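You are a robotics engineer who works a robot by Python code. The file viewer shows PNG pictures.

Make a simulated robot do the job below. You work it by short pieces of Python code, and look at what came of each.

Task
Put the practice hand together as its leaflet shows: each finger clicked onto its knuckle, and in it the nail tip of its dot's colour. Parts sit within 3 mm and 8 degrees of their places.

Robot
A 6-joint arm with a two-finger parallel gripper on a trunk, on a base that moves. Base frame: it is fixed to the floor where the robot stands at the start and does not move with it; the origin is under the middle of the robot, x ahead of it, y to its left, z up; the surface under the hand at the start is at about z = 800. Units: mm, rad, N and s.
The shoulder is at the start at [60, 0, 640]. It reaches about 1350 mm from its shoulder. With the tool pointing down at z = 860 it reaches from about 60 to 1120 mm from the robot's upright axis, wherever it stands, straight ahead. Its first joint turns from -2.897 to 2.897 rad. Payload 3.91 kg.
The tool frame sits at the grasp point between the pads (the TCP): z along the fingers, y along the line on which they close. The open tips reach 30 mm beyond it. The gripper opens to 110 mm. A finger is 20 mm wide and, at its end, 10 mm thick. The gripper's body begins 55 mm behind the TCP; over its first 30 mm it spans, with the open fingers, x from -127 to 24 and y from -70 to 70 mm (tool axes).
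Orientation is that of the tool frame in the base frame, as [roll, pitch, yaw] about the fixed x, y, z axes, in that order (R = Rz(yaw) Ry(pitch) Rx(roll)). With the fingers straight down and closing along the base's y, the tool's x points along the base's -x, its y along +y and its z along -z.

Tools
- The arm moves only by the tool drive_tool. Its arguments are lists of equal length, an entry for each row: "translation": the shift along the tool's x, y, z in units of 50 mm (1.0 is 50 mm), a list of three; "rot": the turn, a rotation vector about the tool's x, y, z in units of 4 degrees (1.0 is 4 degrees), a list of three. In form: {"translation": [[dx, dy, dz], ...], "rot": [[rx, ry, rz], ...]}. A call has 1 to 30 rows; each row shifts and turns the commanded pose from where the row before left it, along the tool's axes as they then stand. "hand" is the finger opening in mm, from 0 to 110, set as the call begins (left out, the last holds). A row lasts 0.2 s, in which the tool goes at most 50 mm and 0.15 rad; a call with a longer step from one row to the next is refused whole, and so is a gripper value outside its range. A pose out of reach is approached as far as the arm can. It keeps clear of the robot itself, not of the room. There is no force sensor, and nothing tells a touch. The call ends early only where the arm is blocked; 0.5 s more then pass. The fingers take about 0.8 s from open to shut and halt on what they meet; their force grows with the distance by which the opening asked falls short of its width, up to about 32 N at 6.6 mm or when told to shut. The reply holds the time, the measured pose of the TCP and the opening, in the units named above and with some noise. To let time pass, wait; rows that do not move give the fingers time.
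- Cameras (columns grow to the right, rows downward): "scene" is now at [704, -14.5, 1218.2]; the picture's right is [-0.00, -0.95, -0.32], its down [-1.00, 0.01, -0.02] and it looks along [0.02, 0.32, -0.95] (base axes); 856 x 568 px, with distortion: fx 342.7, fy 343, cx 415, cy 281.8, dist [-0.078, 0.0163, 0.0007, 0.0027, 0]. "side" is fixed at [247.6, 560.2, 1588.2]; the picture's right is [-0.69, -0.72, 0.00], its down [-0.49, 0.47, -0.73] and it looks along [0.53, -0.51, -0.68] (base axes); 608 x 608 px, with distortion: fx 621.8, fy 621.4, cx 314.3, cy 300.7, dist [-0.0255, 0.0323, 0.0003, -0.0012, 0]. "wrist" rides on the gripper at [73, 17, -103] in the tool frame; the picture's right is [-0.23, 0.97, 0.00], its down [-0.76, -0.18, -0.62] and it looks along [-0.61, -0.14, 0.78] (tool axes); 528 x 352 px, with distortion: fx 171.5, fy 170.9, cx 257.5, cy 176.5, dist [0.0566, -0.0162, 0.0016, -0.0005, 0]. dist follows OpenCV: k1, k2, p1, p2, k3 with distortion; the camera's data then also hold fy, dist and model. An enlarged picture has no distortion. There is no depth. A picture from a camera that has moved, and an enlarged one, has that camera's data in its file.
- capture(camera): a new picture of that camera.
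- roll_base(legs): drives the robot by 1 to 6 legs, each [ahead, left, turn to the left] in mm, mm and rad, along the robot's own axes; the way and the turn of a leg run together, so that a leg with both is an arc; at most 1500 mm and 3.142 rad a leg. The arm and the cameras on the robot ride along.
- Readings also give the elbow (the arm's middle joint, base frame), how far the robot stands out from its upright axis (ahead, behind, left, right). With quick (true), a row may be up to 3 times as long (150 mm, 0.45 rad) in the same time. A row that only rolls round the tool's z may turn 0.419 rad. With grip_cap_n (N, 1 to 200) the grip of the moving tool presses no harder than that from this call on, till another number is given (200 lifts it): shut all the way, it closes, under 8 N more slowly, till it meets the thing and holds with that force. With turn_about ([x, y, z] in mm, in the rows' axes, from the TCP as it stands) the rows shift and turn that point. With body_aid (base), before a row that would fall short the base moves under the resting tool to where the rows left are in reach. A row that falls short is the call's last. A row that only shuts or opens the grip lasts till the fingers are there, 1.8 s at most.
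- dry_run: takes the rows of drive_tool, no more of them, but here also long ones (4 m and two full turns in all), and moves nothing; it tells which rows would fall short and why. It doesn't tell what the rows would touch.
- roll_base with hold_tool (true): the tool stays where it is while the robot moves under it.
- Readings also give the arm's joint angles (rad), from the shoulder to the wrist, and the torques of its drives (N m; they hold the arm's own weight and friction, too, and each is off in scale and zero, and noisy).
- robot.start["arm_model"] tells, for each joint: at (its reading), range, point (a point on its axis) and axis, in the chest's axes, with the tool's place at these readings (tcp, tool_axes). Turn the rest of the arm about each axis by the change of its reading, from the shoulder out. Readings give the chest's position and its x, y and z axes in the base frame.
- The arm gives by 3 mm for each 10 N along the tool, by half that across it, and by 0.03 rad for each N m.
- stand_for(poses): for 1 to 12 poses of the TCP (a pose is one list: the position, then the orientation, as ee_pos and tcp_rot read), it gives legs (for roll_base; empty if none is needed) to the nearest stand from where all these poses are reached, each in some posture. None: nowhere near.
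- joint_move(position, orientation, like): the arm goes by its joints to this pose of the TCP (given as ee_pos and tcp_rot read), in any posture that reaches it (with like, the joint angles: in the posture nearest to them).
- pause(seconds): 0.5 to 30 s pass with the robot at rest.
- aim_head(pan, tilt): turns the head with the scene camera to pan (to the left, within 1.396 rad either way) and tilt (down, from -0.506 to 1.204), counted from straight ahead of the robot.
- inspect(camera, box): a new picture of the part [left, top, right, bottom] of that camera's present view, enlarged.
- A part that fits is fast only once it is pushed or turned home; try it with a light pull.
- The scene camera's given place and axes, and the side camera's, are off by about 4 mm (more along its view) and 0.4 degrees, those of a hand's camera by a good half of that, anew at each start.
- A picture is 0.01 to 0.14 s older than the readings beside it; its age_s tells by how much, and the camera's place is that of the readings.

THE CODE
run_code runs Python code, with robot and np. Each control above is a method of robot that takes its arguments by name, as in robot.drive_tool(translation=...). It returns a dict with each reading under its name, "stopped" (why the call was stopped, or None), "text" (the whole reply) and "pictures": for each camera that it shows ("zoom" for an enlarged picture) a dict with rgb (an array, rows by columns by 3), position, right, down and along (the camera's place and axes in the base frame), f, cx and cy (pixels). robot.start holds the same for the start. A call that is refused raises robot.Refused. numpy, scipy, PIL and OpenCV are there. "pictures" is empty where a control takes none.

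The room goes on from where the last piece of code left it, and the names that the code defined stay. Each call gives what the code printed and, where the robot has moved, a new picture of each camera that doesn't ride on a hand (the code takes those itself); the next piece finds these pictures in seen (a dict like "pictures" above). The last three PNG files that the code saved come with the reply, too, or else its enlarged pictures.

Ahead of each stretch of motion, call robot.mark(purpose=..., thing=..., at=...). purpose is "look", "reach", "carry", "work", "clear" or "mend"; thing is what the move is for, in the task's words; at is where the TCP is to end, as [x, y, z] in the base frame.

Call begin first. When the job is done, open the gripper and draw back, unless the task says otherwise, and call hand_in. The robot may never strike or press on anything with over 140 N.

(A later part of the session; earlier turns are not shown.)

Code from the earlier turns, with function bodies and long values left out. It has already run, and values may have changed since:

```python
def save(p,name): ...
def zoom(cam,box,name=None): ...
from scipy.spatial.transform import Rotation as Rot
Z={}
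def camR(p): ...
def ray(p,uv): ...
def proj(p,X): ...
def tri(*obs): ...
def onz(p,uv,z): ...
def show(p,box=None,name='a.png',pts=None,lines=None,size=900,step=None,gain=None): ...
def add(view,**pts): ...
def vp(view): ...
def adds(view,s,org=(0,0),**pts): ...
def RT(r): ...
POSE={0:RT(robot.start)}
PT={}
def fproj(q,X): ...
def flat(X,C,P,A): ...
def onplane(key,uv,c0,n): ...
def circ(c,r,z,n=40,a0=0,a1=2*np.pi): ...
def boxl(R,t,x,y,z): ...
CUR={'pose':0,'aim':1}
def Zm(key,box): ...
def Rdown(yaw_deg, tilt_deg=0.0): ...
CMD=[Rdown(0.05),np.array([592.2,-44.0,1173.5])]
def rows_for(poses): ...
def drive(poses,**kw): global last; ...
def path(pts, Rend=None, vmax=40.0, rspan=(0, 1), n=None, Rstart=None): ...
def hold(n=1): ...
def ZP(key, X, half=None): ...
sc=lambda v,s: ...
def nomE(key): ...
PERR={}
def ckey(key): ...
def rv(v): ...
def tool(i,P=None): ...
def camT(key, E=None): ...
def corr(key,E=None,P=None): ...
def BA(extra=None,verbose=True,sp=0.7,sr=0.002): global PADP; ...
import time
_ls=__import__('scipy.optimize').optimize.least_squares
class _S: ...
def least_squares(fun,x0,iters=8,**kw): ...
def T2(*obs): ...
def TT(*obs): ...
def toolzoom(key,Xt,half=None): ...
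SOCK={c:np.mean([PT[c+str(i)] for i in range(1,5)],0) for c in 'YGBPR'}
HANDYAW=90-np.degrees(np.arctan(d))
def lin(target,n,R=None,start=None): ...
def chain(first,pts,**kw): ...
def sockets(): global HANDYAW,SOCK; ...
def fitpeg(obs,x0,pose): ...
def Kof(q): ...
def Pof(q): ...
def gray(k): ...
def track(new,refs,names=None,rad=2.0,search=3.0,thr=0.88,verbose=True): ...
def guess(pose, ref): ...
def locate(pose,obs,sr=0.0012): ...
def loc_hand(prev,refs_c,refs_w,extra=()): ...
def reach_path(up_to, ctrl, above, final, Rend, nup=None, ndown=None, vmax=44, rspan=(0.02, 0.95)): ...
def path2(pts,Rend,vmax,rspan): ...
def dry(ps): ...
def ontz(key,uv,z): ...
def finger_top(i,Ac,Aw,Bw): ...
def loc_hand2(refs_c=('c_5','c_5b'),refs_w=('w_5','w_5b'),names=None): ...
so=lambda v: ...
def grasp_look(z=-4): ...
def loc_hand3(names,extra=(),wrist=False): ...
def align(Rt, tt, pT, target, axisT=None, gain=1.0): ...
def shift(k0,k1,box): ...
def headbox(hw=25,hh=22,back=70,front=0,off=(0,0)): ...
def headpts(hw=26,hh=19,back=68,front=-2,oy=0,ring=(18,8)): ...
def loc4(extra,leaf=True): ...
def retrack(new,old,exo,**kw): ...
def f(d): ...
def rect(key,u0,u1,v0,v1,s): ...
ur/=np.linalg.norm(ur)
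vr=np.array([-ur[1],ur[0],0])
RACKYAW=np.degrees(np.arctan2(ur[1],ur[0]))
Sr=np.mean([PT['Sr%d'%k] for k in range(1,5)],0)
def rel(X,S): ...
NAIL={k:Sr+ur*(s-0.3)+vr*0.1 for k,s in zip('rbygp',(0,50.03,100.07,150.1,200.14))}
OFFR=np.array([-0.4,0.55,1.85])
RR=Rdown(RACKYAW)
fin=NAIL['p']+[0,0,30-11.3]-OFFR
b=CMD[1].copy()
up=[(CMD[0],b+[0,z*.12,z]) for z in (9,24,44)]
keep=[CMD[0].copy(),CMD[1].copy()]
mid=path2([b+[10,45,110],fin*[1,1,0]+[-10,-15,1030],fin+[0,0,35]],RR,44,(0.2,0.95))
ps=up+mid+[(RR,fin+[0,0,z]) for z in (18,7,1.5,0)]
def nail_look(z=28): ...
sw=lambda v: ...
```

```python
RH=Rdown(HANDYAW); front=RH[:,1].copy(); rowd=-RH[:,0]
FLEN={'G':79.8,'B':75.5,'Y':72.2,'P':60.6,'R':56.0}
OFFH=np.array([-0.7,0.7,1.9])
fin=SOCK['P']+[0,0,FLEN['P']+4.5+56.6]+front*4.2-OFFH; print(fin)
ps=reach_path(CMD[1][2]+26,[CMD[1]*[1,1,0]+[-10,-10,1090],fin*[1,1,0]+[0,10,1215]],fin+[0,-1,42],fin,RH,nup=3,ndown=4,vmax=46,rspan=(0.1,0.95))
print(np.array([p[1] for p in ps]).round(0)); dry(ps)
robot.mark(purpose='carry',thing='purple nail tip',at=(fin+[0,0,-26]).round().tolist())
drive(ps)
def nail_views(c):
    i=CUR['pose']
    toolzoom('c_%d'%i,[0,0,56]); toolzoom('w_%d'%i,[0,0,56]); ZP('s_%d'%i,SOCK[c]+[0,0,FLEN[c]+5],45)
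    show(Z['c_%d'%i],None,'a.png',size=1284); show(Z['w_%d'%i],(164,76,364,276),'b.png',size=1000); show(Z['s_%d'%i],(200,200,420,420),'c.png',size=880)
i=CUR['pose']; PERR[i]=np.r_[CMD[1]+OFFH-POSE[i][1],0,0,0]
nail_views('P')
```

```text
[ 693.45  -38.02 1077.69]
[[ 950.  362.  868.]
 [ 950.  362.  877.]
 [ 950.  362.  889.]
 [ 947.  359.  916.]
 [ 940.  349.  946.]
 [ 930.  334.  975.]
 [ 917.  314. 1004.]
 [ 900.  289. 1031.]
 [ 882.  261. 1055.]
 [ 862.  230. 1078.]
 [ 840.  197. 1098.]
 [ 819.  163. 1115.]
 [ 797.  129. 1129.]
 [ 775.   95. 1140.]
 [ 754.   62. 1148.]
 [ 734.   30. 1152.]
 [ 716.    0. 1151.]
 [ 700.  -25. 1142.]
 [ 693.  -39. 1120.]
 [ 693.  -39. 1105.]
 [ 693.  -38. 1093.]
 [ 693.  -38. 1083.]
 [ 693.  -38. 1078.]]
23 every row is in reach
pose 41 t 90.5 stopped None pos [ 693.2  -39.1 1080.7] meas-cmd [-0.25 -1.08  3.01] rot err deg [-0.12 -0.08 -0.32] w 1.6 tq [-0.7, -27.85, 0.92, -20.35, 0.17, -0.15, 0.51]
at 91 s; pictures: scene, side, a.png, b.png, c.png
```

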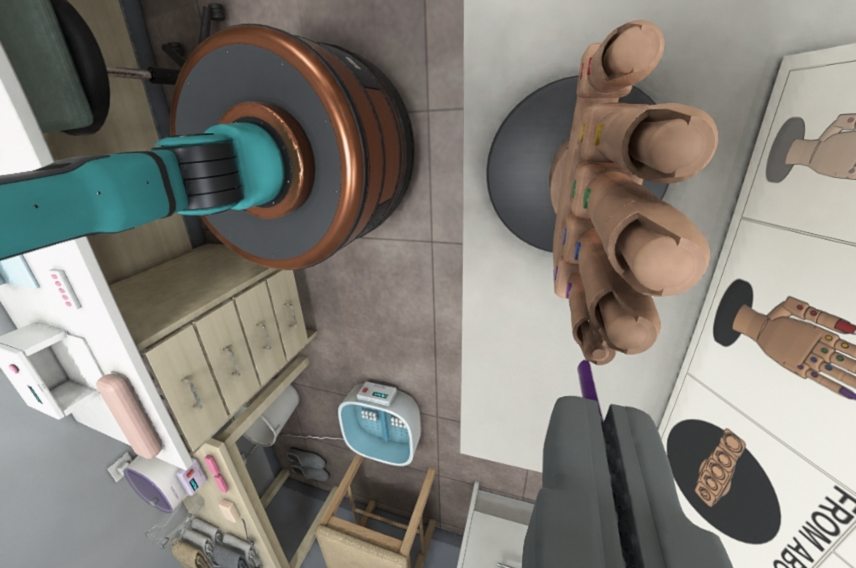

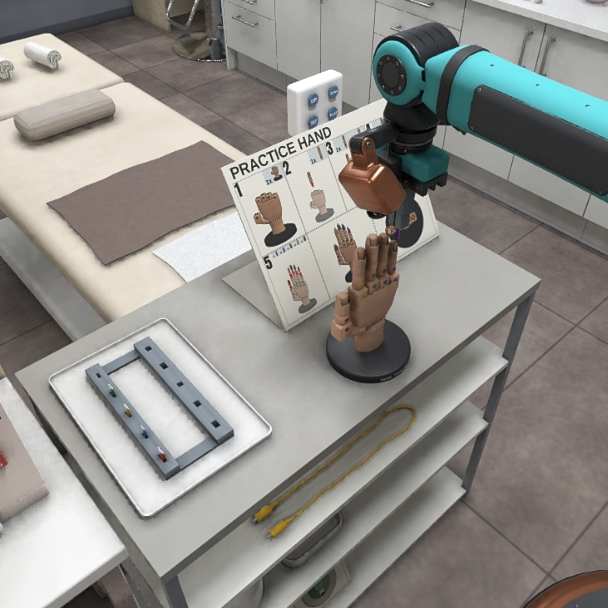

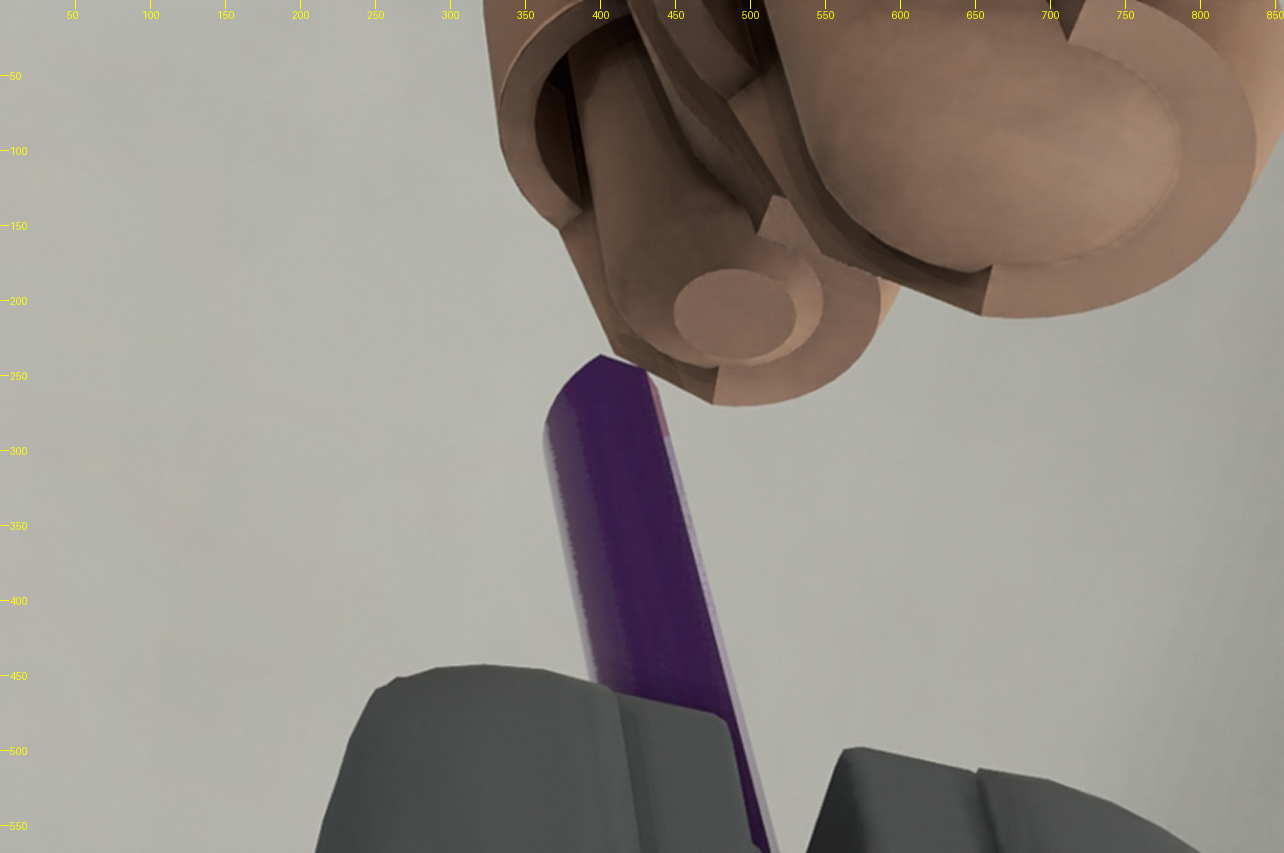

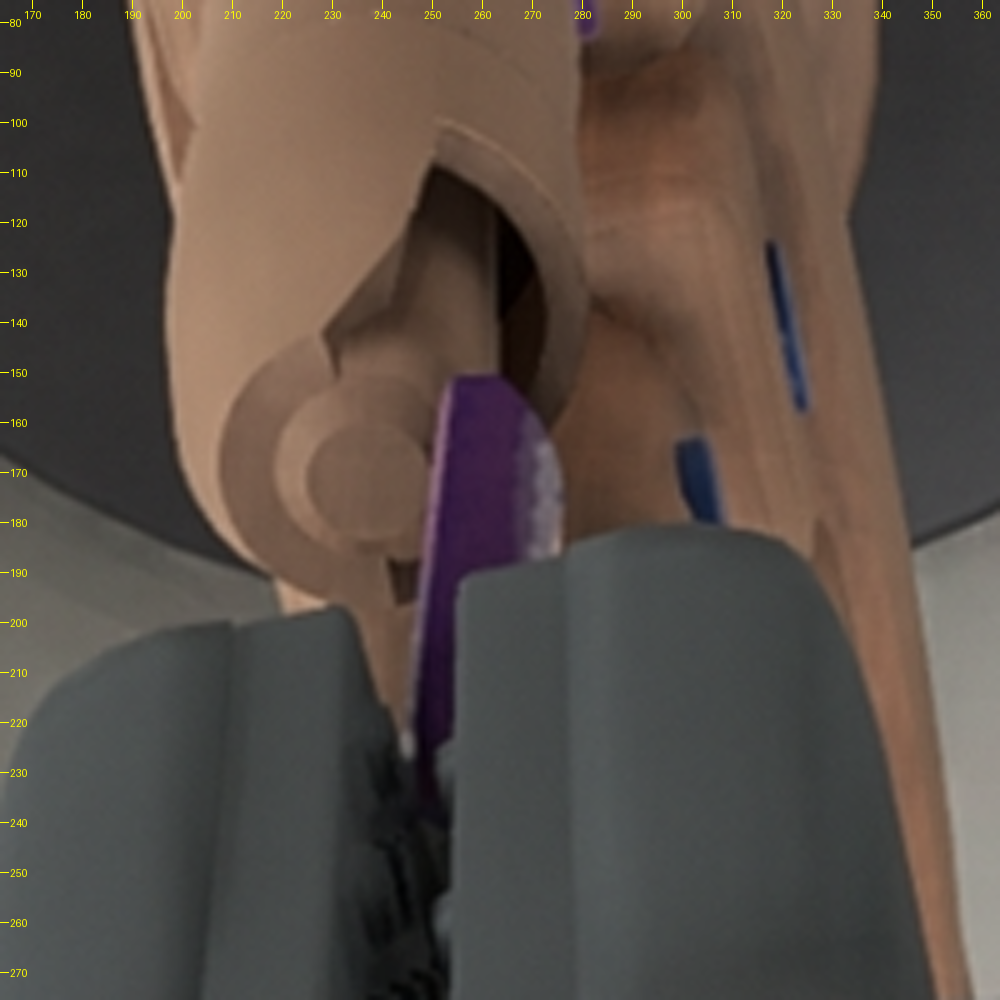

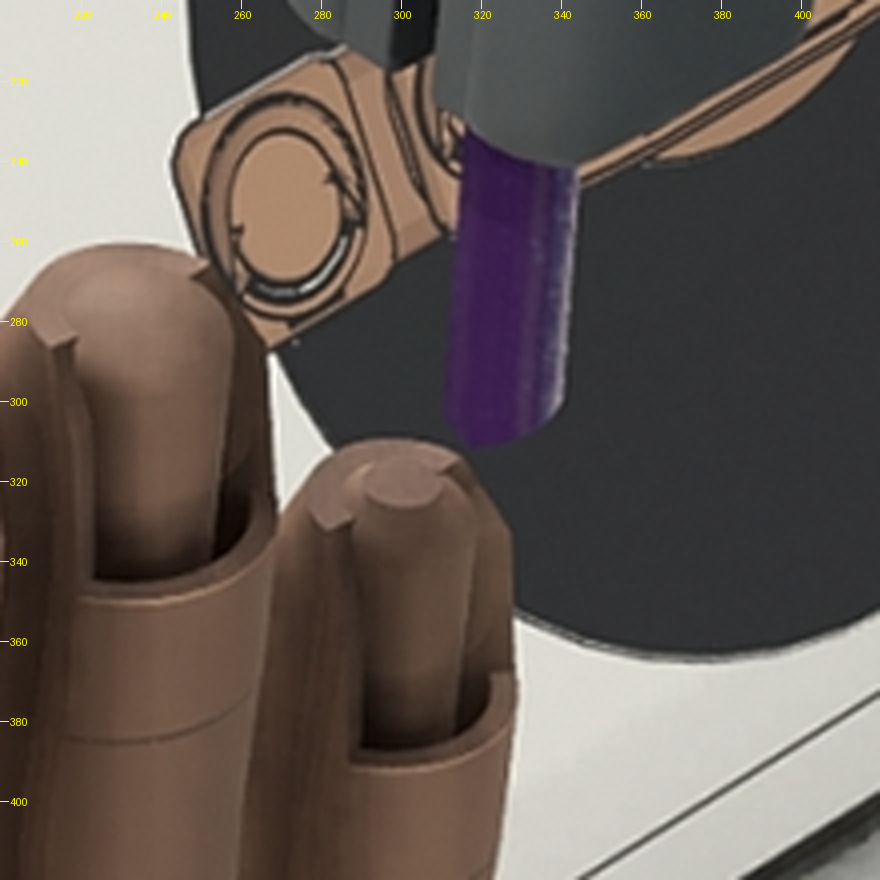

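```python
Zm('c_41a',[580,175,760,315]); Zm('c_41b',[560,10,760,190]); Zm('s_41a',[330,225,410,305])
Zm('c_41l',[714,40,856,240]); Zm('w_41l',[100,60,240,170])
show(Z['c_41a'],None,'a.png',size=1284); show(Z['c_41b'],None,'b.png',size=1284); show(Z['s_41a'],(100,0,580,330),'c.png',size=1440)
```

```text
at 91 s; pictures: a.png, b.png, c.png
```

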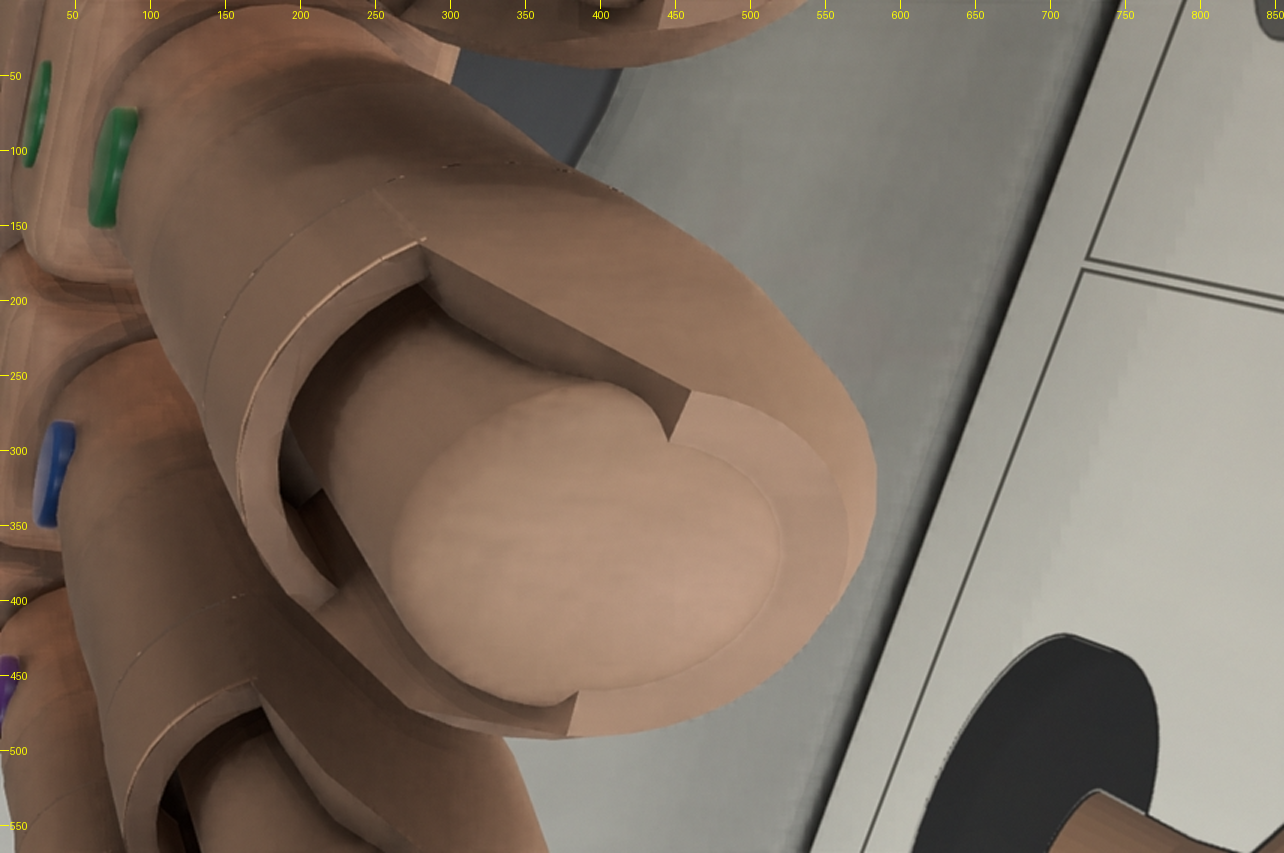

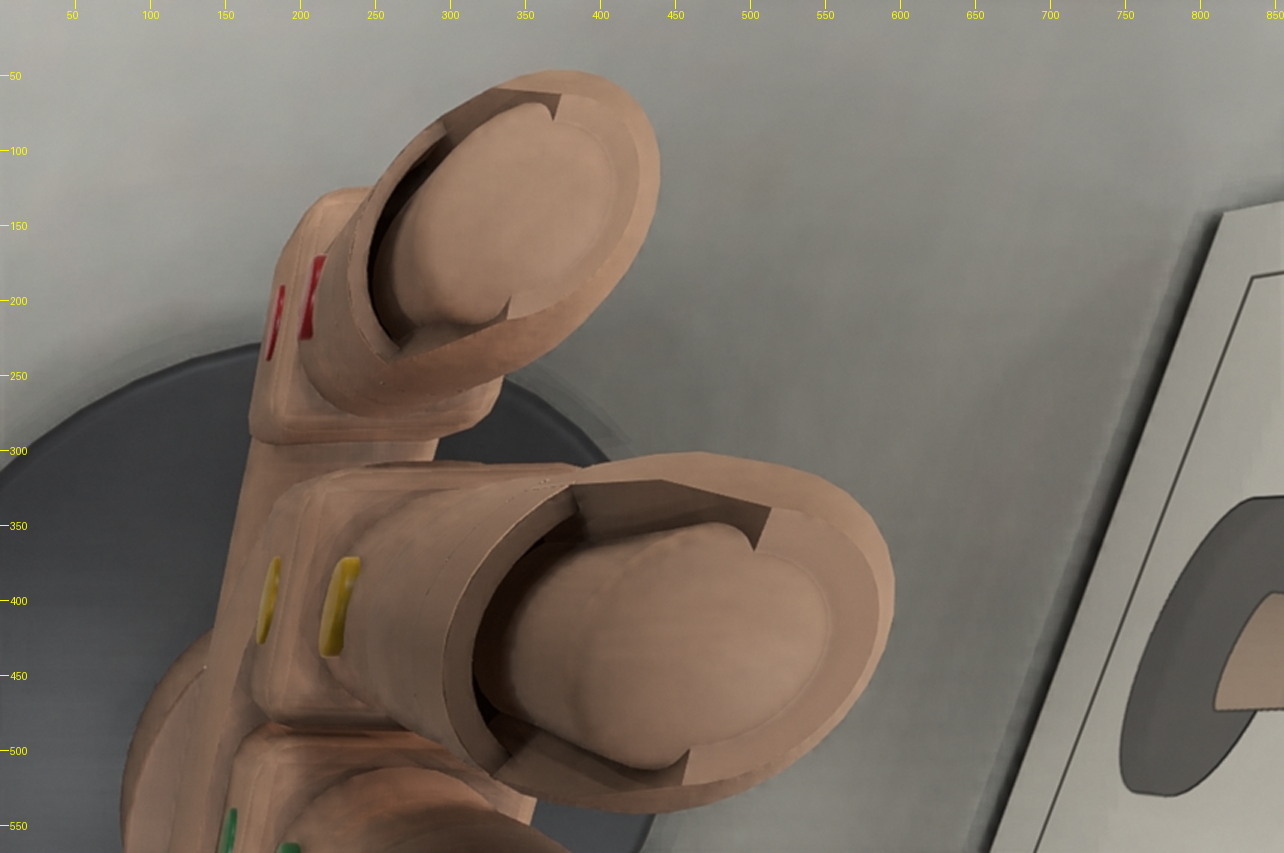

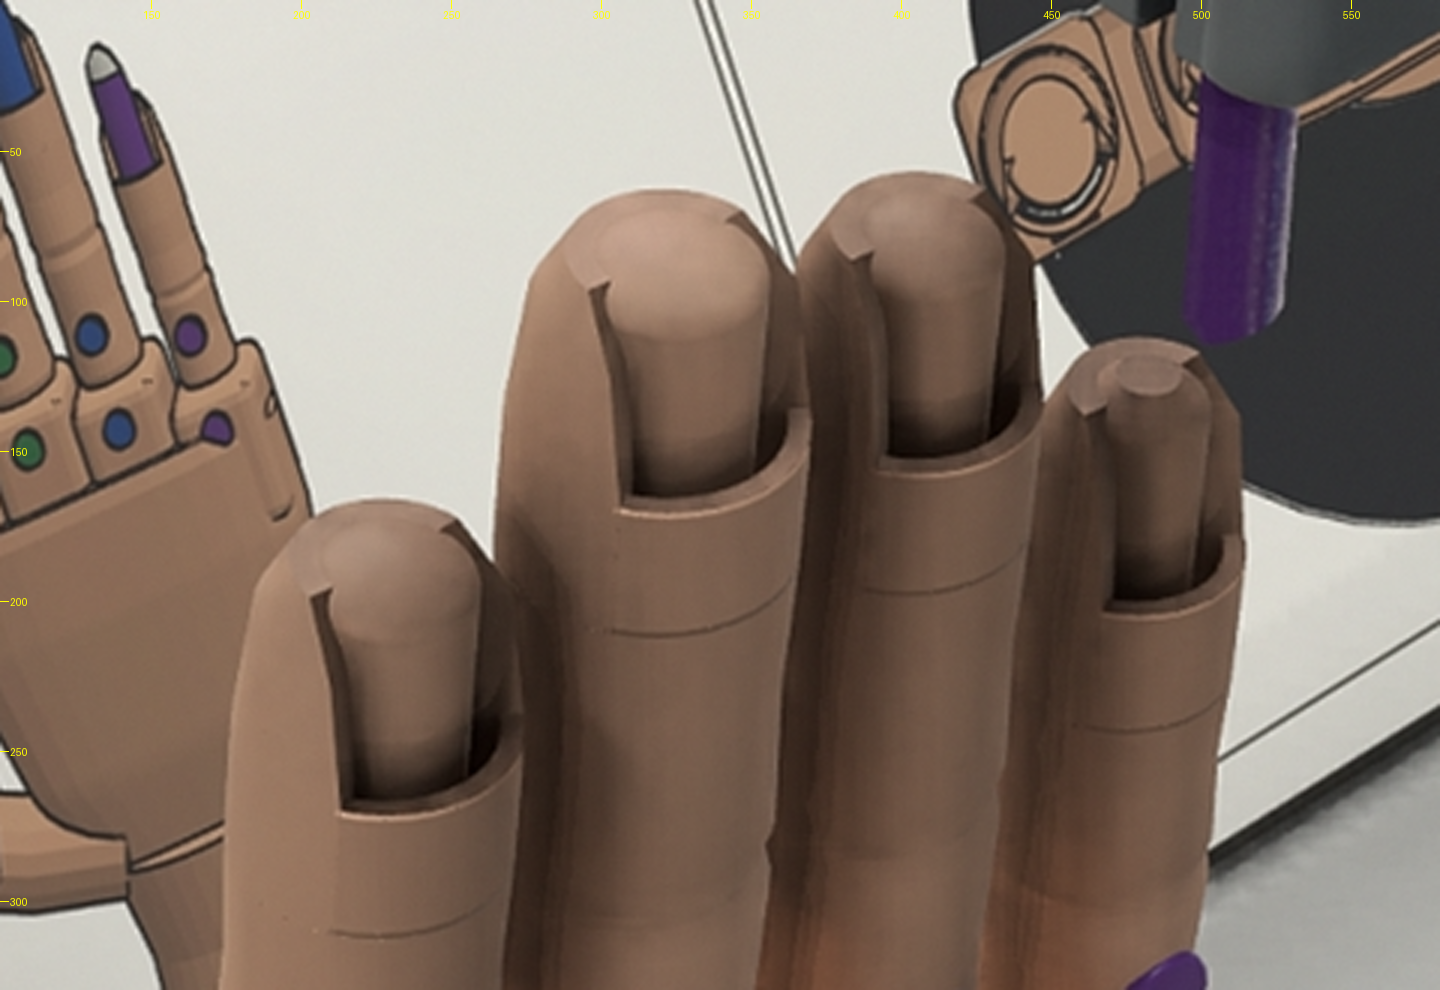

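```python
Zm('s_41b',[315,280,375,340])
show(Z['c_41l'],None,'a.png',size=1284); show(Z['w_41l'],None,'b.png',size=1056); show(Z['s_41b'],(150,60,450,360),'c.png',size=900)
```

```text
at 91 s; pictures: a.png, b.png, c.png
```

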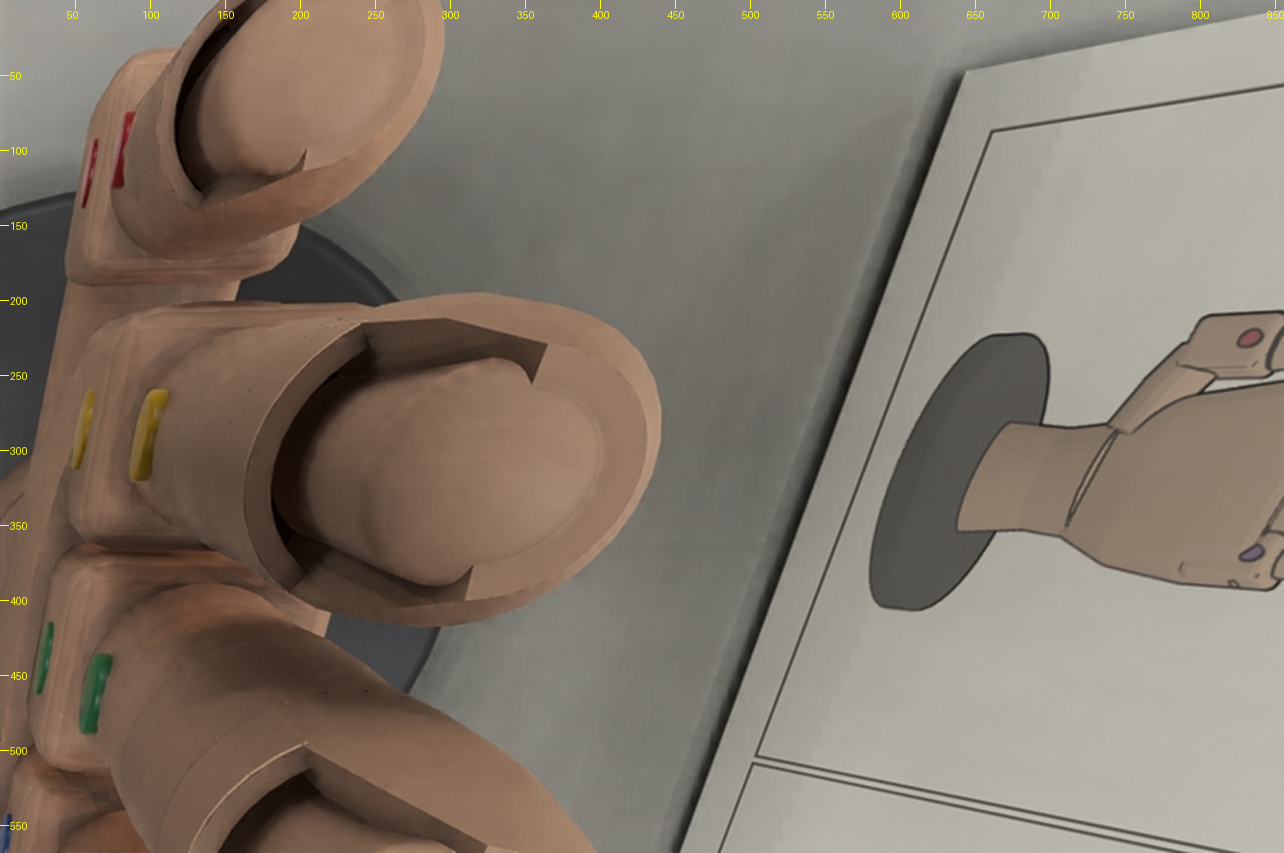

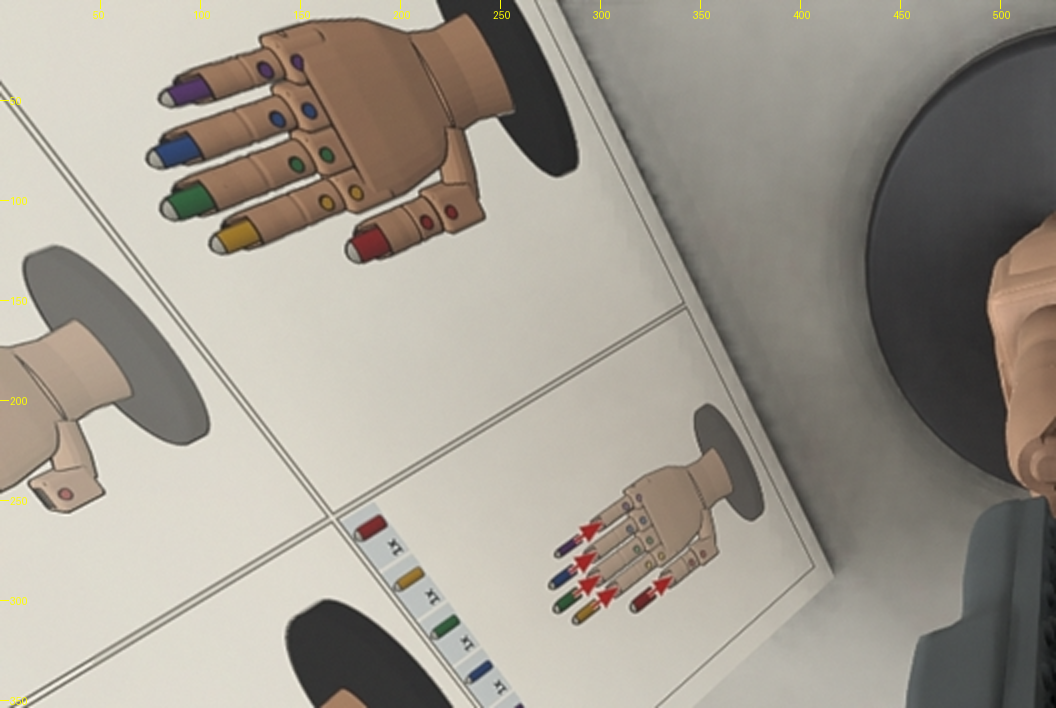

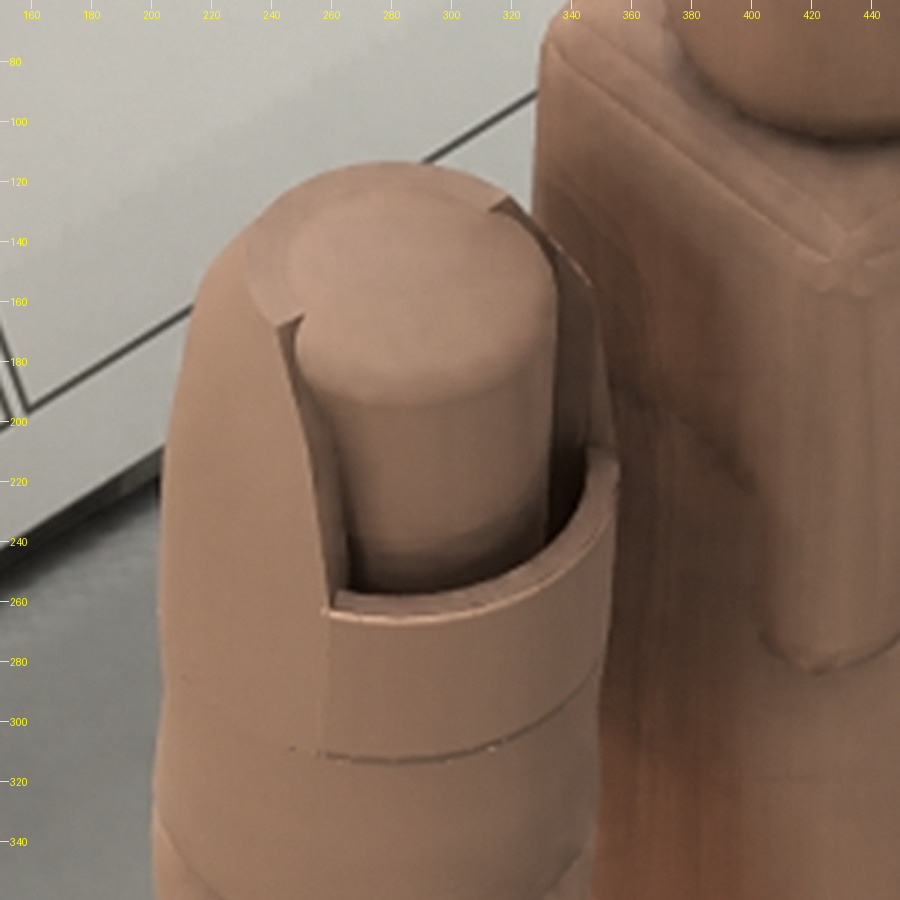

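```python
adds('c_41',1.5,tPAo=(773,194),tPAi=(756,236),tPBi=(719,366),tPBo=(714,404),bPBo=(559,230),bPBi=(587,209),tPc=(735,314),tBAi=(1067,41),tBBi=(992,265),tBBo=(982,315))
adds('w_41',5,(164,76),tPBo=(322,331),tPBi=(336,375),tPAi=(388,561),tPAo=(398,605),bPBo=(441,122),bPBi=(434,163),tPc=(368,481))
adds('s_41',4,(200,200),tPAo=(330,531),tPAi=(353,519),tPBo=(453,461),tPBi=(436,472),bPBo=(516,675),bPBi=(492,673),tPc=(404,484),tBAo=(51,347),tBAi=(76,338),tBBi=(189,274),tBBo=(208,261))
adds('c_41a',1.5,tGAo=(691,390),tGAi=(668,442),tGBi=(579,691),tGBo=(568,736),bGAo=(418,244),bGAi=(424,283),bGBi=(339,590),bGBo=(313,612),L2=(1087,259),bBAo=(253,682),bBAi=(262,707))
adds('c_41b',1.5,tYAo=(771,507),tYAi=(754,550),tYBi=(689,748),tYBo=(681,786),bYAo=(572,485),bYAi=(578,513),bYBi=(507,755),bYBo=(491,776),tRAo=(562,93),tRAi=(554,120),tRBi=(510,296),tRBo=(505,321),L1=(1253,277))
adds('c_41l',1.5,L1=(992,131),L2=(756,756))
adds('w_41l',2,L1=(814,566),L2=(686,308),L4=(333,512),L5=(451,212),L9=(266,70))
adds('s_41a',3,(100,0),tYAo=(310,597),tYAi=(332,588),tYBi=(440,531),tYBo=(458,520),bYAo=(341,812),bYAi=(353,798),tGAo=(587,290),tGAi=(610,281),tGBi=(724,219),tGBo=(742,210),bGAo=(619,510),bGAi=(633,495),bGBi=(789,408),bBAo=(875,469))
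adds('s_41b',3,(150,60),tRAo=(276,326),tRAi=(303,314),tRBi=(489,208),tRBo=(510,196))
adds('c_27g',1.5,tGAo=(1200,473),tGAi=(1146,528),tGBi=(950,775),tGBo=(927,816),bGAo=(672,83),bGAi=(677,125),bGBi=(551,418),bGBo=(519,440),tBAo=(651,726),tBAi=(632,753),bBAo=(429,412),bBAi=(441,435),L5=(1207,197))
adds('c_27y',1.5,tYAi=(1217,233),tYBi=(965,709),tYBo=(927,797),bYAo=(575,85),bYAi=(592,139),bYBi=(411,644),bYBo=(368,683))
add('c_27',P4=sc((511,206),1.5),P3=sc((466,369),1.5)); add('w_27',P2=sc((502,383),2),P3=sc((595,364),2))
t_=time.time(); BA(flat,sp=1.0); print(time.time()-t_); sockets()
RH=Rdown(HANDYAW); front=RH[:,1].copy(); rowd=-RH[:,0]
for c in 'PBGYR':
    print(c,{k:np.array([(PT[k]-SOCK[c])@rowd,(PT[k]-SOCK[c])@front,(PT[k]-SOCK[c])[2]]).round(2).tolist() for k in sorted(PT) if k[0] in 'tb' and k[1]==c})
print(tool(41)[1]-CMD[1])
```

```text
c_1 0.47 c_11a 0.43 c_11b 0.74 c_2 0.74 c_27 1.56 c_27g 0.36 c_27y 0.48 c_2a 0.54 c_2b 0.39 c_3 0.26 c_32a 0.42 c_32b 0.69 c_3a 0.65 c_41 0.43 c_41a 0.27 c_41b 0.48 c_41l 0.07 c_5 0.89 c_5b 0.79 c_5c 0.48 c_h 1.52 c_h1 0.78 c_l 0.47 c_l2 0.28 c_r1 0.58 s_2a 0.47 s_41 0.84 s_41a 0.67 s_41b 0.31 s_f2 0.83 s_h 0.83 s_l 0.42 s_l2 0.44 s_n2 0.62 s_r 0.58 s_t 0.47 w_11a 0.46 w_27 0.93 w_2a 0.92 w_2g 0.42 w_3 0.29 w_32a 0.32 w_3a 0.65 w_41 0.43 w_41l 0.68 w_5 1.59 w_5b 1.20 w_h 0.43 w_r2 0.61
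[('c_h', 'G3', [-2.1, 0.4]), ('c_h', 'B3', [-2.4, -0.7]), ('c_h', 'P1', [2.6, 1.2]), ('c_h', 'P4', [2.6, -1.0]), ('w_5', 'B2', [-2.4, -0.6]), ('w_5b', 'P1', [-0.4, 2.3])]
pads [ 9.53  0.97 30.02] [[0.0, 0.2], [-0.1, -0.6], [0.0, 0.5], [0.2, 0.2], [-0.1, -0.7], [0.0, 0.6]]
c0 [-2.02 -5.64 -6.36] [-0.14  0.1  -0.12]
c1 [-6.48 -5.11 -4.37] [-0.17  0.07 -0.06]
s [-0.31 -0.18 -0.42] [ 0.31 -0.02  0.15]
w [ 0.22  0.26 -1.9 ] [ 0.29 -0.1   0.11]
pose 0 [ 0.37  0.09 -0.1 ] [ 0.04 -0.03 -0.06]
pose 1 [-0.41  0.25 -0.13] [-0.02  0.   -0.05]
pose 2 [-1.02  0.03 -0.16] [-0.06  0.04  0.04]
pose 3 [ 0.66 -1.17  0.17] [-0.03  0.01  0.01]
pose 5 [ 0.92 -0.67  0.2 ] [-0.02 -0.1  -0.03]
pose 11 [-0.15  0.37  0.01] [-0.01 -0.01  0.01]
pose 27 [ 0.05  0.4  -0.07] [0.03 0.04 0.  ]
pose 32 [ 0.18  0.24 -0.22] [ 0.01  0.02 -0.04]
pose 41 [-0.62  0.43  0.26] [0.08 0.13 0.09]
18.96791172027588
{'Y': array([702.39,  30.75, 965.68]), 'G': array([700.66,   7.9 , 970.74]), 'B': array([698.88, -15.  , 966.81]), 'P': array([697.15, -37.77, 957.87]), 'R': array([704.68,  60.21, 911.63])} 85.60812891839886
P {'bPBi': [-5.28, 3.38, 46.56], 'bPBo': [-6.67, 4.18, 46.4], 'tPAi': [3.31, -0.12, 59.74], 'tPAo': [5.17, -0.32, 59.52], 'tPBi': [-3.53, -0.26, 59.31], 'tPBo': [-5.25, -0.4, 59.45], 'tPc': [-0.1, 0.05, 60.49]}
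B {'bBAi': [6.05, 3.9, 61.57], 'bBAo': [7.3, 4.63, 61.53], 'tBAi': [4.06, -0.3, 74.54], 'tBAo': [6.26, -0.14, 74.91], 'tBBi': [-3.73, -0.04, 75.13], 'tBBo': [-5.56, -0.23, 75.08]}
G {'bGAi': [6.57, 4.62, 66.62], 'bGAo': [8.09, 5.18, 66.54], 'bGBi': [-6.99, 4.5, 66.49], 'bGBo': [-8.06, 5.32, 66.75], 'tGAi': [4.65, -0.4, 79.52], 'tGAo': [6.53, -0.5, 79.58], 'tGBi': [-4.91, -0.36, 79.57], 'tGBo': [-6.72, -0.53, 79.54]}
Y {'bYAi': [6.43, 4.19, 58.85], 'bYAo': [7.72, 4.79, 58.53], 'bYBi': [-6.28, 4.75, 60.14], 'bYBo': [-7.64, 5.1, 59.26], 'tYAi': [4.35, -0.52, 71.49], 'tYAo': [6.28, -0.53, 71.75], 'tYBi': [-4.48, -0.32, 71.77], 'tYBo': [-6.39, -0.59, 71.53]}
R {'tRAi': [5.94, -0.6, 55.76], 'tRAo': [7.63, -0.68, 55.9], 'tRBi': [-5.92, -0.39, 56.0], 'tRBo': [-7.63, -0.57, 55.62]}
[-0.86 -0.64  3.27]
at 91 s; pictures: none, as the robot has not moved
```

```python
sn=lambda v:((v[0]+.5)/5-.5+164,(v[1]+.5)/5-.5+76)
FAX={}
for c in 'PBGYR':
    m=np.mean([PT['t'+c+k] for k in('Ao','Ai','Bi','Bo')],0); FAX[c]=m+front*0.35
    print(c,FAX[c],FAX[c]-SOCK[c])
def raydist(key,uv,C):
    o,d=ray(corr(key),uv); n=np.cross(d,[0,0,1.]); n/=np.linalg.norm(n); s=((C-o)[:2]@d[:2])/(d[:2]@d[:2]); X=o+s*d
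    return round(abs((C-o)@n),2),round(X[2]-C[2],1),round((X-C)@front,2)
def radial(key,uv,C,dz):
    X=onz(corr(key),uv,C[2]+dz)-C; return np.array([X@rowd,X@front,np.hypot(X[0],X[1])]).round(2).tolist()
C=FAX['P']
print('core',[raydist('c_41',sc(p,1.5),C) for p in((568,55),(585,165),(608,280))],[raydist('w_41',sn(p),C) for p in((497,205),(499,370))],[raydist('s_41',so(p),C) for p in((455,720),(472,545))])
print('rim',[radial('c_41',sc(p,1.5),C,-13.0) for p in((535,125),(545,80),(560,55),(555,180))],[radial('w_41',sn(p),C,-13.0) for p in((497,203),(533,260),(546,320))])
C=FAX['G']
print('core G',[raydist('c_41a',sc(p,1.5),C) for p in((290,425),(322,488),(395,605))],[raydist('c_27g',sc(p,1.5),C) for p in((505,243),(590,430),(670,595))])
print('rim G',[radial('c_41a',sc(p,1.5),C,-13.0) for p in((350,328),(293,412),(279,475),(300,545))],[radial('c_27g',sc(p,1.5),C,-13.0) for p in((580,168),(505,243),(487,310),(510,372))])
def fitnail(pose,obs,ro,z0,prior_ro=0.15,verbose=True,half=None):
    # frame: origin on the arc's axis at the nail's lower end, in the tool frame; z toward the lower end, y to the convex side
    Rt,tt=tool(pose); rays=[]
    for kind,key,uv,sg in obs:
        if key[0]=='s': o,d=ray(corr(key),uv); o=Rt.T@(o-tt); d=Rt.T@d; sig=.2
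        else: o,d=ray(camT(key),uv); sig=.06 if key[0]=='c' else .09
        rays.append((kind,o,d,sg,sig))
    def f(x):
        R=rv(x[3:6]); r_,al,al2,ch=x[6:10]; r=[]
        for kind,o,d,sg,sig in rays:
            o=R.T@(o-x[:3]); d=R.T@d
            def pt(P): e=np.cross(np.array(P)-o,d); return list(e/sig)
            n=np.cross(d,[0,0,1.]); n/=np.linalg.norm(n)
            if kind=='edge': r.append((np.array([sg*r_*np.sin(al),r_*np.cos(al),0])-o)@n/sig)
            elif kind=='sil': r.append((abs(o@n)-r_)/sig)
            elif kind=='arc': X=o-d*o[2]/d[2]; r.append((np.hypot(X[0],X[1])-r_)/sig*.7)
            elif kind=='ctop': r+=pt([sg*r_*np.sin(al),r_*np.cos(al),-ch])
            elif kind=='cbot': r+=pt([sg*r_*np.sin(al2),r_*np.cos(al2),0])
        r+=[(r_-ro)/prior_ro,(al-.93)/.1,(al2-.65)/.2,(ch-2)/1,x[4]/.03,x[5]/.04,x[3]/.1,(x[2]-z0)/1.5]
        if half: r+=[(al-half[0])/.02,(al2-half[1])/.03,(ch-half[2])/.15]
        return np.array(r)
    s=_ls(f,np.array([0,-ro+1.5,z0,0,0,0,ro,.93,.65,2.]),x_scale=[1,1,1,.02,.02,.02,.3,.05,.05,.5]); x=s.x
    sd=np.sqrt(np.diag(np.linalg.inv(s.jac.T@s.jac)))
    if verbose:
        print('nail origin',x[:3],'rot deg',np.degrees(x[3:6]),'ro,al,al2,ch',x[6:],'\n sd',sd[:3],np.degrees(sd[3:6]),sd[6:],'\n res',s.fun.round(1))
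        R=rv(x[3:6]); print(' apex at end',x[:3]+R@[0,x[6],0],'apex at grip',x[:3]+R@[0,x[6],27-x[2]])
    return x
nobs=[('ctop','c_41',sc((645,371),1.5),-1),('cbot','c_41',sc((600,354),1.5),-1),('edge','c_41',sc((772,850),1.5),-1),('edge','c_41',sc((708,612),1.5),-1),
('sil','c_41',sc((545,445),1.5),0),('sil','c_41',sc((597,684),1.5),0),('arc','c_41',sc((563,390),1.5),0),
('ctop','w_41',sn((455,376)),1),('cbot','w_41',sn((495,374)),1),('edge','w_41',sn((414,730)),1),('sil','w_41',sn((563,500)),0),('sil','w_41',sn((562,550)),0),('arc','w_41',sn((535,408)),0),
('sil','s_41',so((565,395)),0),('sil','s_41',so((580,175)),0),('arc','s_41',so((510,443)),0),('cbot','s_41',so((468,448)),-1),('edge','s_41',so((464,140)),-1)]
xn=fitnail(41,nobs,5.6,56.5,prior_ro=0.4)
def nail_lines(x,key,pose,L=30):
    R=rv(x[3:6]); r_,al,al2,ch=x[6:10]; Rt,tt=tool(pose)
    P=[[r_*np.sin(al),r_*np.cos(al),-L],[r_*np.sin(al),r_*np.cos(al),-ch]]+[[r_*np.sin(a),r_*np.cos(a),0] for a in np.linspace(al2,-al2,12)]+[[-r_*np.sin(al),r_*np.cos(al),-ch],[-r_*np.sin(al),r_*np.cos(al),-L]]
    return [proj(corr(key),tt+(x[:3]+np.array(P)@R.T)@Rt.T)]
def nail_show(x,i):
    show(Z['c_%d'%i],(250,100,650,568),'a.png',size=936,lines=nail_lines(x,'c_%d'%i,i)); show(Z['w_%d'%i],(164,76,364,276),'b.png',size=1000,lines=nail_lines(x,'w_%d'%i,i)); show(Z['s_%d'%i],(200,200,420,420),'c.png',size=880,lines=nail_lines(x,'s_%d'%i,i))
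nail_show(xn,41)
```

```text
P [ 697.07  -37.83 1017.37] [-0.08 -0.07 59.5 ]
B [ 698.73  -14.73 1041.72] [-0.15  0.27 74.92]
G [ 700.75    7.78 1050.29] [ 0.09 -0.12 79.55]
Y [ 702.53   30.68 1037.31] [ 0.14 -0.07 71.63]
R [704.89  60.2  967.46] [ 0.21 -0.01 55.82]
core [(np.float64(4.36), np.float64(-20.0), np.float64(4.14)), (np.float64(4.46), np.float64(-10.6), np.float64(4.23)), (np.float64(4.35), np.float64(-1.9), np.float64(4.12))] [(np.float64(4.36), np.float64(-23.7), np.float64(4.24)), (np.float64(4.45), np.float64(-8.3), np.float64(4.32))] [(np.float64(4.44), np.float64(-15.1), np.float64(3.35)), (np.float64(4.25), np.float64(-2.7), np.float64(3.21))]
rim [[-1.22, 6.12, 6.24], [1.19, 6.15, 6.27], [2.59, 5.8, 6.35], [-3.93, 4.79, 6.19]] [[-3.19, 5.27, 6.16], [-0.79, 6.04, 6.09], [1.55, 5.98, 6.18]]
core G [(np.float64(6.23), np.float64(-26.6), np.float64(4.93)), (np.float64(6.43), np.float64(-17.7), np.float64(5.1)), (np.float64(6.32), np.float64(-4.1), np.float64(5.01))] [(np.float64(6.38), np.float64(-19.5), np.float64(5.35)), (np.float64(6.53), np.float64(-9.0), np.float64(5.49)), (np.float64(6.5), np.float64(-2.6), np.float64(5.46))]
rim G [[4.6, 6.87, 8.27], [0.85, 8.11, 8.16], [-1.96, 8.01, 8.25], [-5.0, 6.53, 8.22]] [[4.47, 6.83, 8.16], [0.86, 8.16, 8.21], [-2.25, 7.95, 8.26], [-4.93, 6.49, 8.15]]
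nail origin [ 0.8  -3.29 56.15] rot deg [-2.6   0.14 -0.31] ro,al,al2,ch [5.89 0.9  0.65 2.11] 
 sd [0.06 0.29 0.11] [0.18 0.36 0.47] [0.27 0.03 0.03 0.16] 
 res [ 0.5  0.1 -0.3 -0.1 -0.   0.1 -0.   0.2 -0.7 -1.5 -0.1 -0.1  0.6  0.   0.4 -0.2  0.2 -0.4  0.4  1.5  1.1  1.4  1.   0.2  0.3  0.4  0.1  0.6  0.7
 -0.3  0.   0.1  0.1 -0.1 -0.5 -0.2]
 apex at end [ 0.83  2.6  55.89] apex at grip [ 0.75  1.27 26.76]
at 91 s; pictures: a.png, b.png, c.png
```

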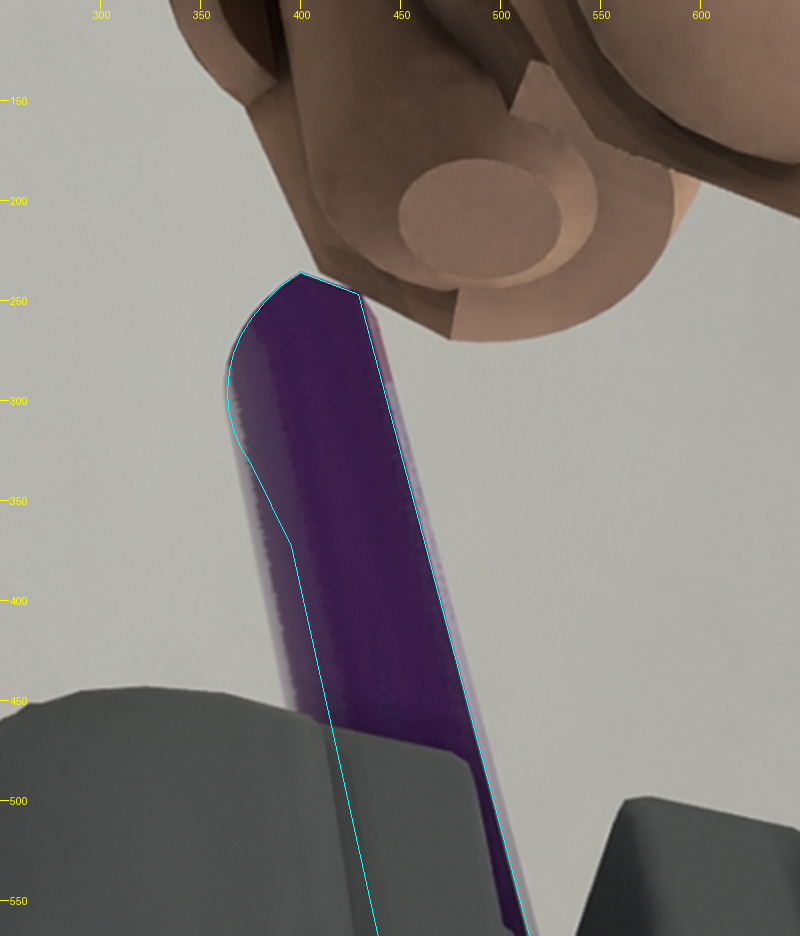

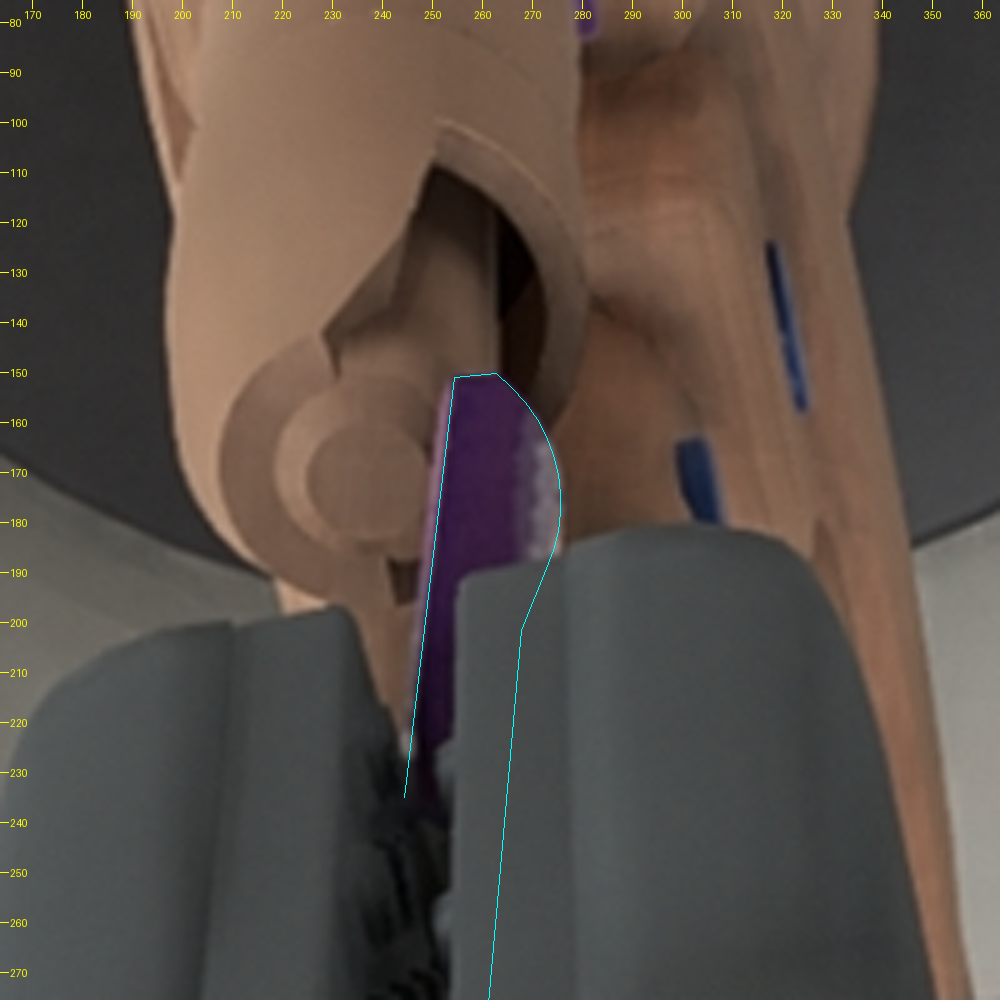

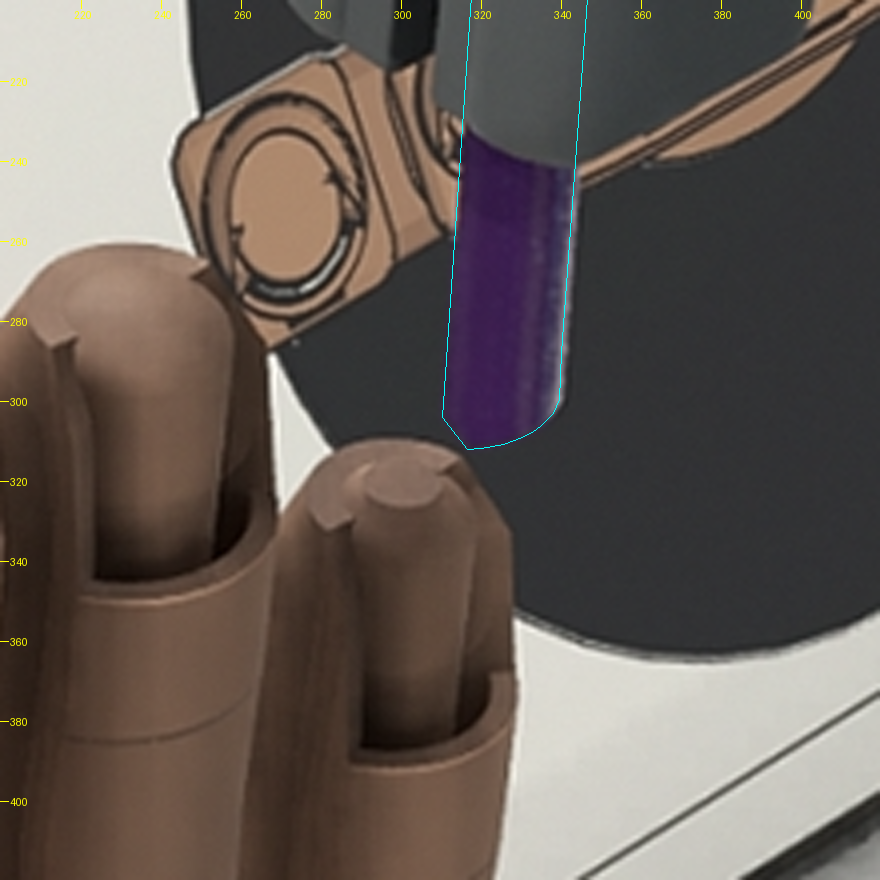

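```python
RO={'P':5.8,'B':6.85,'Y':7.35,'G':7.8,'R':9.1}
def nail_state(c,x,pose=None):
    Rt,tt=tool(CUR['pose'] if pose is None else pose); R=rv(x[3:6]); ap=x[:3]+R@[0,x[6],0]
    e=tt+Rt@ap-(FAX[c]+front*RO[c]); W=RH.T@Rt@R
    print('nail end: along row %.2f  front %.2f  above tip %.2f | rot (hand axes) deg'%(e@rowd,e@front,e[2]),np.degrees(Rot.from_matrix(W).as_rotvec()))
    return Rt,tt,ap,R,e
def nail_goal(c,x,dz,bias=-0.25,gain=1.0,extra=(0,0,0)):
    Rt,tt,ap,R,e=nail_state(c,x)
    w=Rot.from_matrix(RH@(Rt@R).T).as_rotvec()*gain; Q=rv(w)
    tn=FAX[c]+front*(RO[c]+bias)+[0,0,dz]-Q@Rt@ap
    print('turn',np.degrees(w),'shift',tn-tt)
    return Q@CMD[0],CMD[1]+tn-tt+np.array(extra,float)
Rn,tn=nail_goal('P',xn,1.0,extra=(0,-1.0,0.6))
drive(lin(tn,3,Rn))
REFC=['c_41','c_41a','c_41b']; REFW=['w_41']
def loc_tips(prev,near,refs_c=None,refs_w=None,show_=True,thr=.85):
    i=CUR['pose']; guess(i,prev)
    refs_c=refs_c or REFC; refs_w=refs_w or REFW
    toolzoom('c_%d'%i,[0,0,56]); toolzoom('w_%d'%i,[0,0,56])
    keys=['c_%d'%i]
    for j,X in enumerate(near): ZP('c_%dn%d'%(i,j),X,85); keys.append('c_%dn%d'%(i,j))
    ZP('w_%dl'%i,(PT['L4']+PT['L5'])/2,70)
    for rep in range(2):
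        ob=[]
        for k in keys: ob+=track(k,refs_c,['t','b'],rad=1.0,search=2.5 if rep==0 else 0.8,thr=thr,verbose=False)
        ob+=track('w_%d'%i,refs_w,['t','b'],rad=1.0,search=2.5 if rep==0 else 0.8,thr=thr,verbose=False)
        ob+=track('w_%dl'%i,['w_41l'],['L'],rad=6,search=5,verbose=False)
        R,t=locate(i,ob)
    print([(o[0],o[1][0]) for o in ob]); return ob
ob=loc_tips(41,[FAX['G'],FAX['Y']]); nail_state('P',xn)
ZP('s_42',FAX['P']+[0,0,5],45); nail_show(xn,42)
```

```text
nail end: along row -2.04  front 1.25  above tip 7.71 | rot (hand axes) deg [-2.64  0.18 -0.08]
turn [-0.02 -2.65 -0.08] shift [-0.93  1.93 -6.64]
pose 42 t 91.6 stopped None pos [ 690.1  -38.2 1074. ] meas-cmd [-2.41 -1.11  2.35] rot err deg [-0.24  0.11 -0.07] w 1.6 tq [-0.32, -27.14, 0.54, -20.79, 0.04, -0.2, 0.59]
located 42 [ 691.49  -36.76 1074.68] true-cmd [-1.02  0.33  3.03] [-0.22  0.04 -0.16] n 34 res 0.72 26.28
located 42 [ 691.5   -36.75 1074.67] true-cmd [-1.02  0.34  3.02] [-0.23  0.04 -0.15] n 32 res 0.59 5.68
[('tPAo', 'c'), ('tPAi', 'c'), ('bPBo', 'c'), ('bPBi', 'c'), ('tBAi', 'c'), ('tBBi', 'c'), ('tBBo', 'c'), ('tGAo', 'c'), ('tGAi', 'c'), ('tGBi', 'c'), ('tGBo', 'c'), ('bGAo', 'c'), ('bGAi', 'c'), ('bGBi', 'c'), ('bGBo', 'c'), ('bBAi', 'c'), ('tYAo', 'c'), ('tYAi', 'c'), ('tYBi', 'c'), ('tYBo', 'c'), ('bYAo', 'c'), ('bYAi', 'c'), ('bYBi', 'c'), ('bYBo', 'c'), ('tPBo', 'w'), ('tPBi', 'w'), ('bPBo', 'w'), ('bPBi', 'w'), ('L1', 'w'), ('L2', 'w'), ('L4', 'w'), ('L5', 'w')]
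nail end: along row -0.23  front -0.12  above tip 1.36 | rot (hand axes) deg [ 0.02  0.2  -0.08]
at 92 s; pictures: scene, side, a.png, b.png, c.png
```

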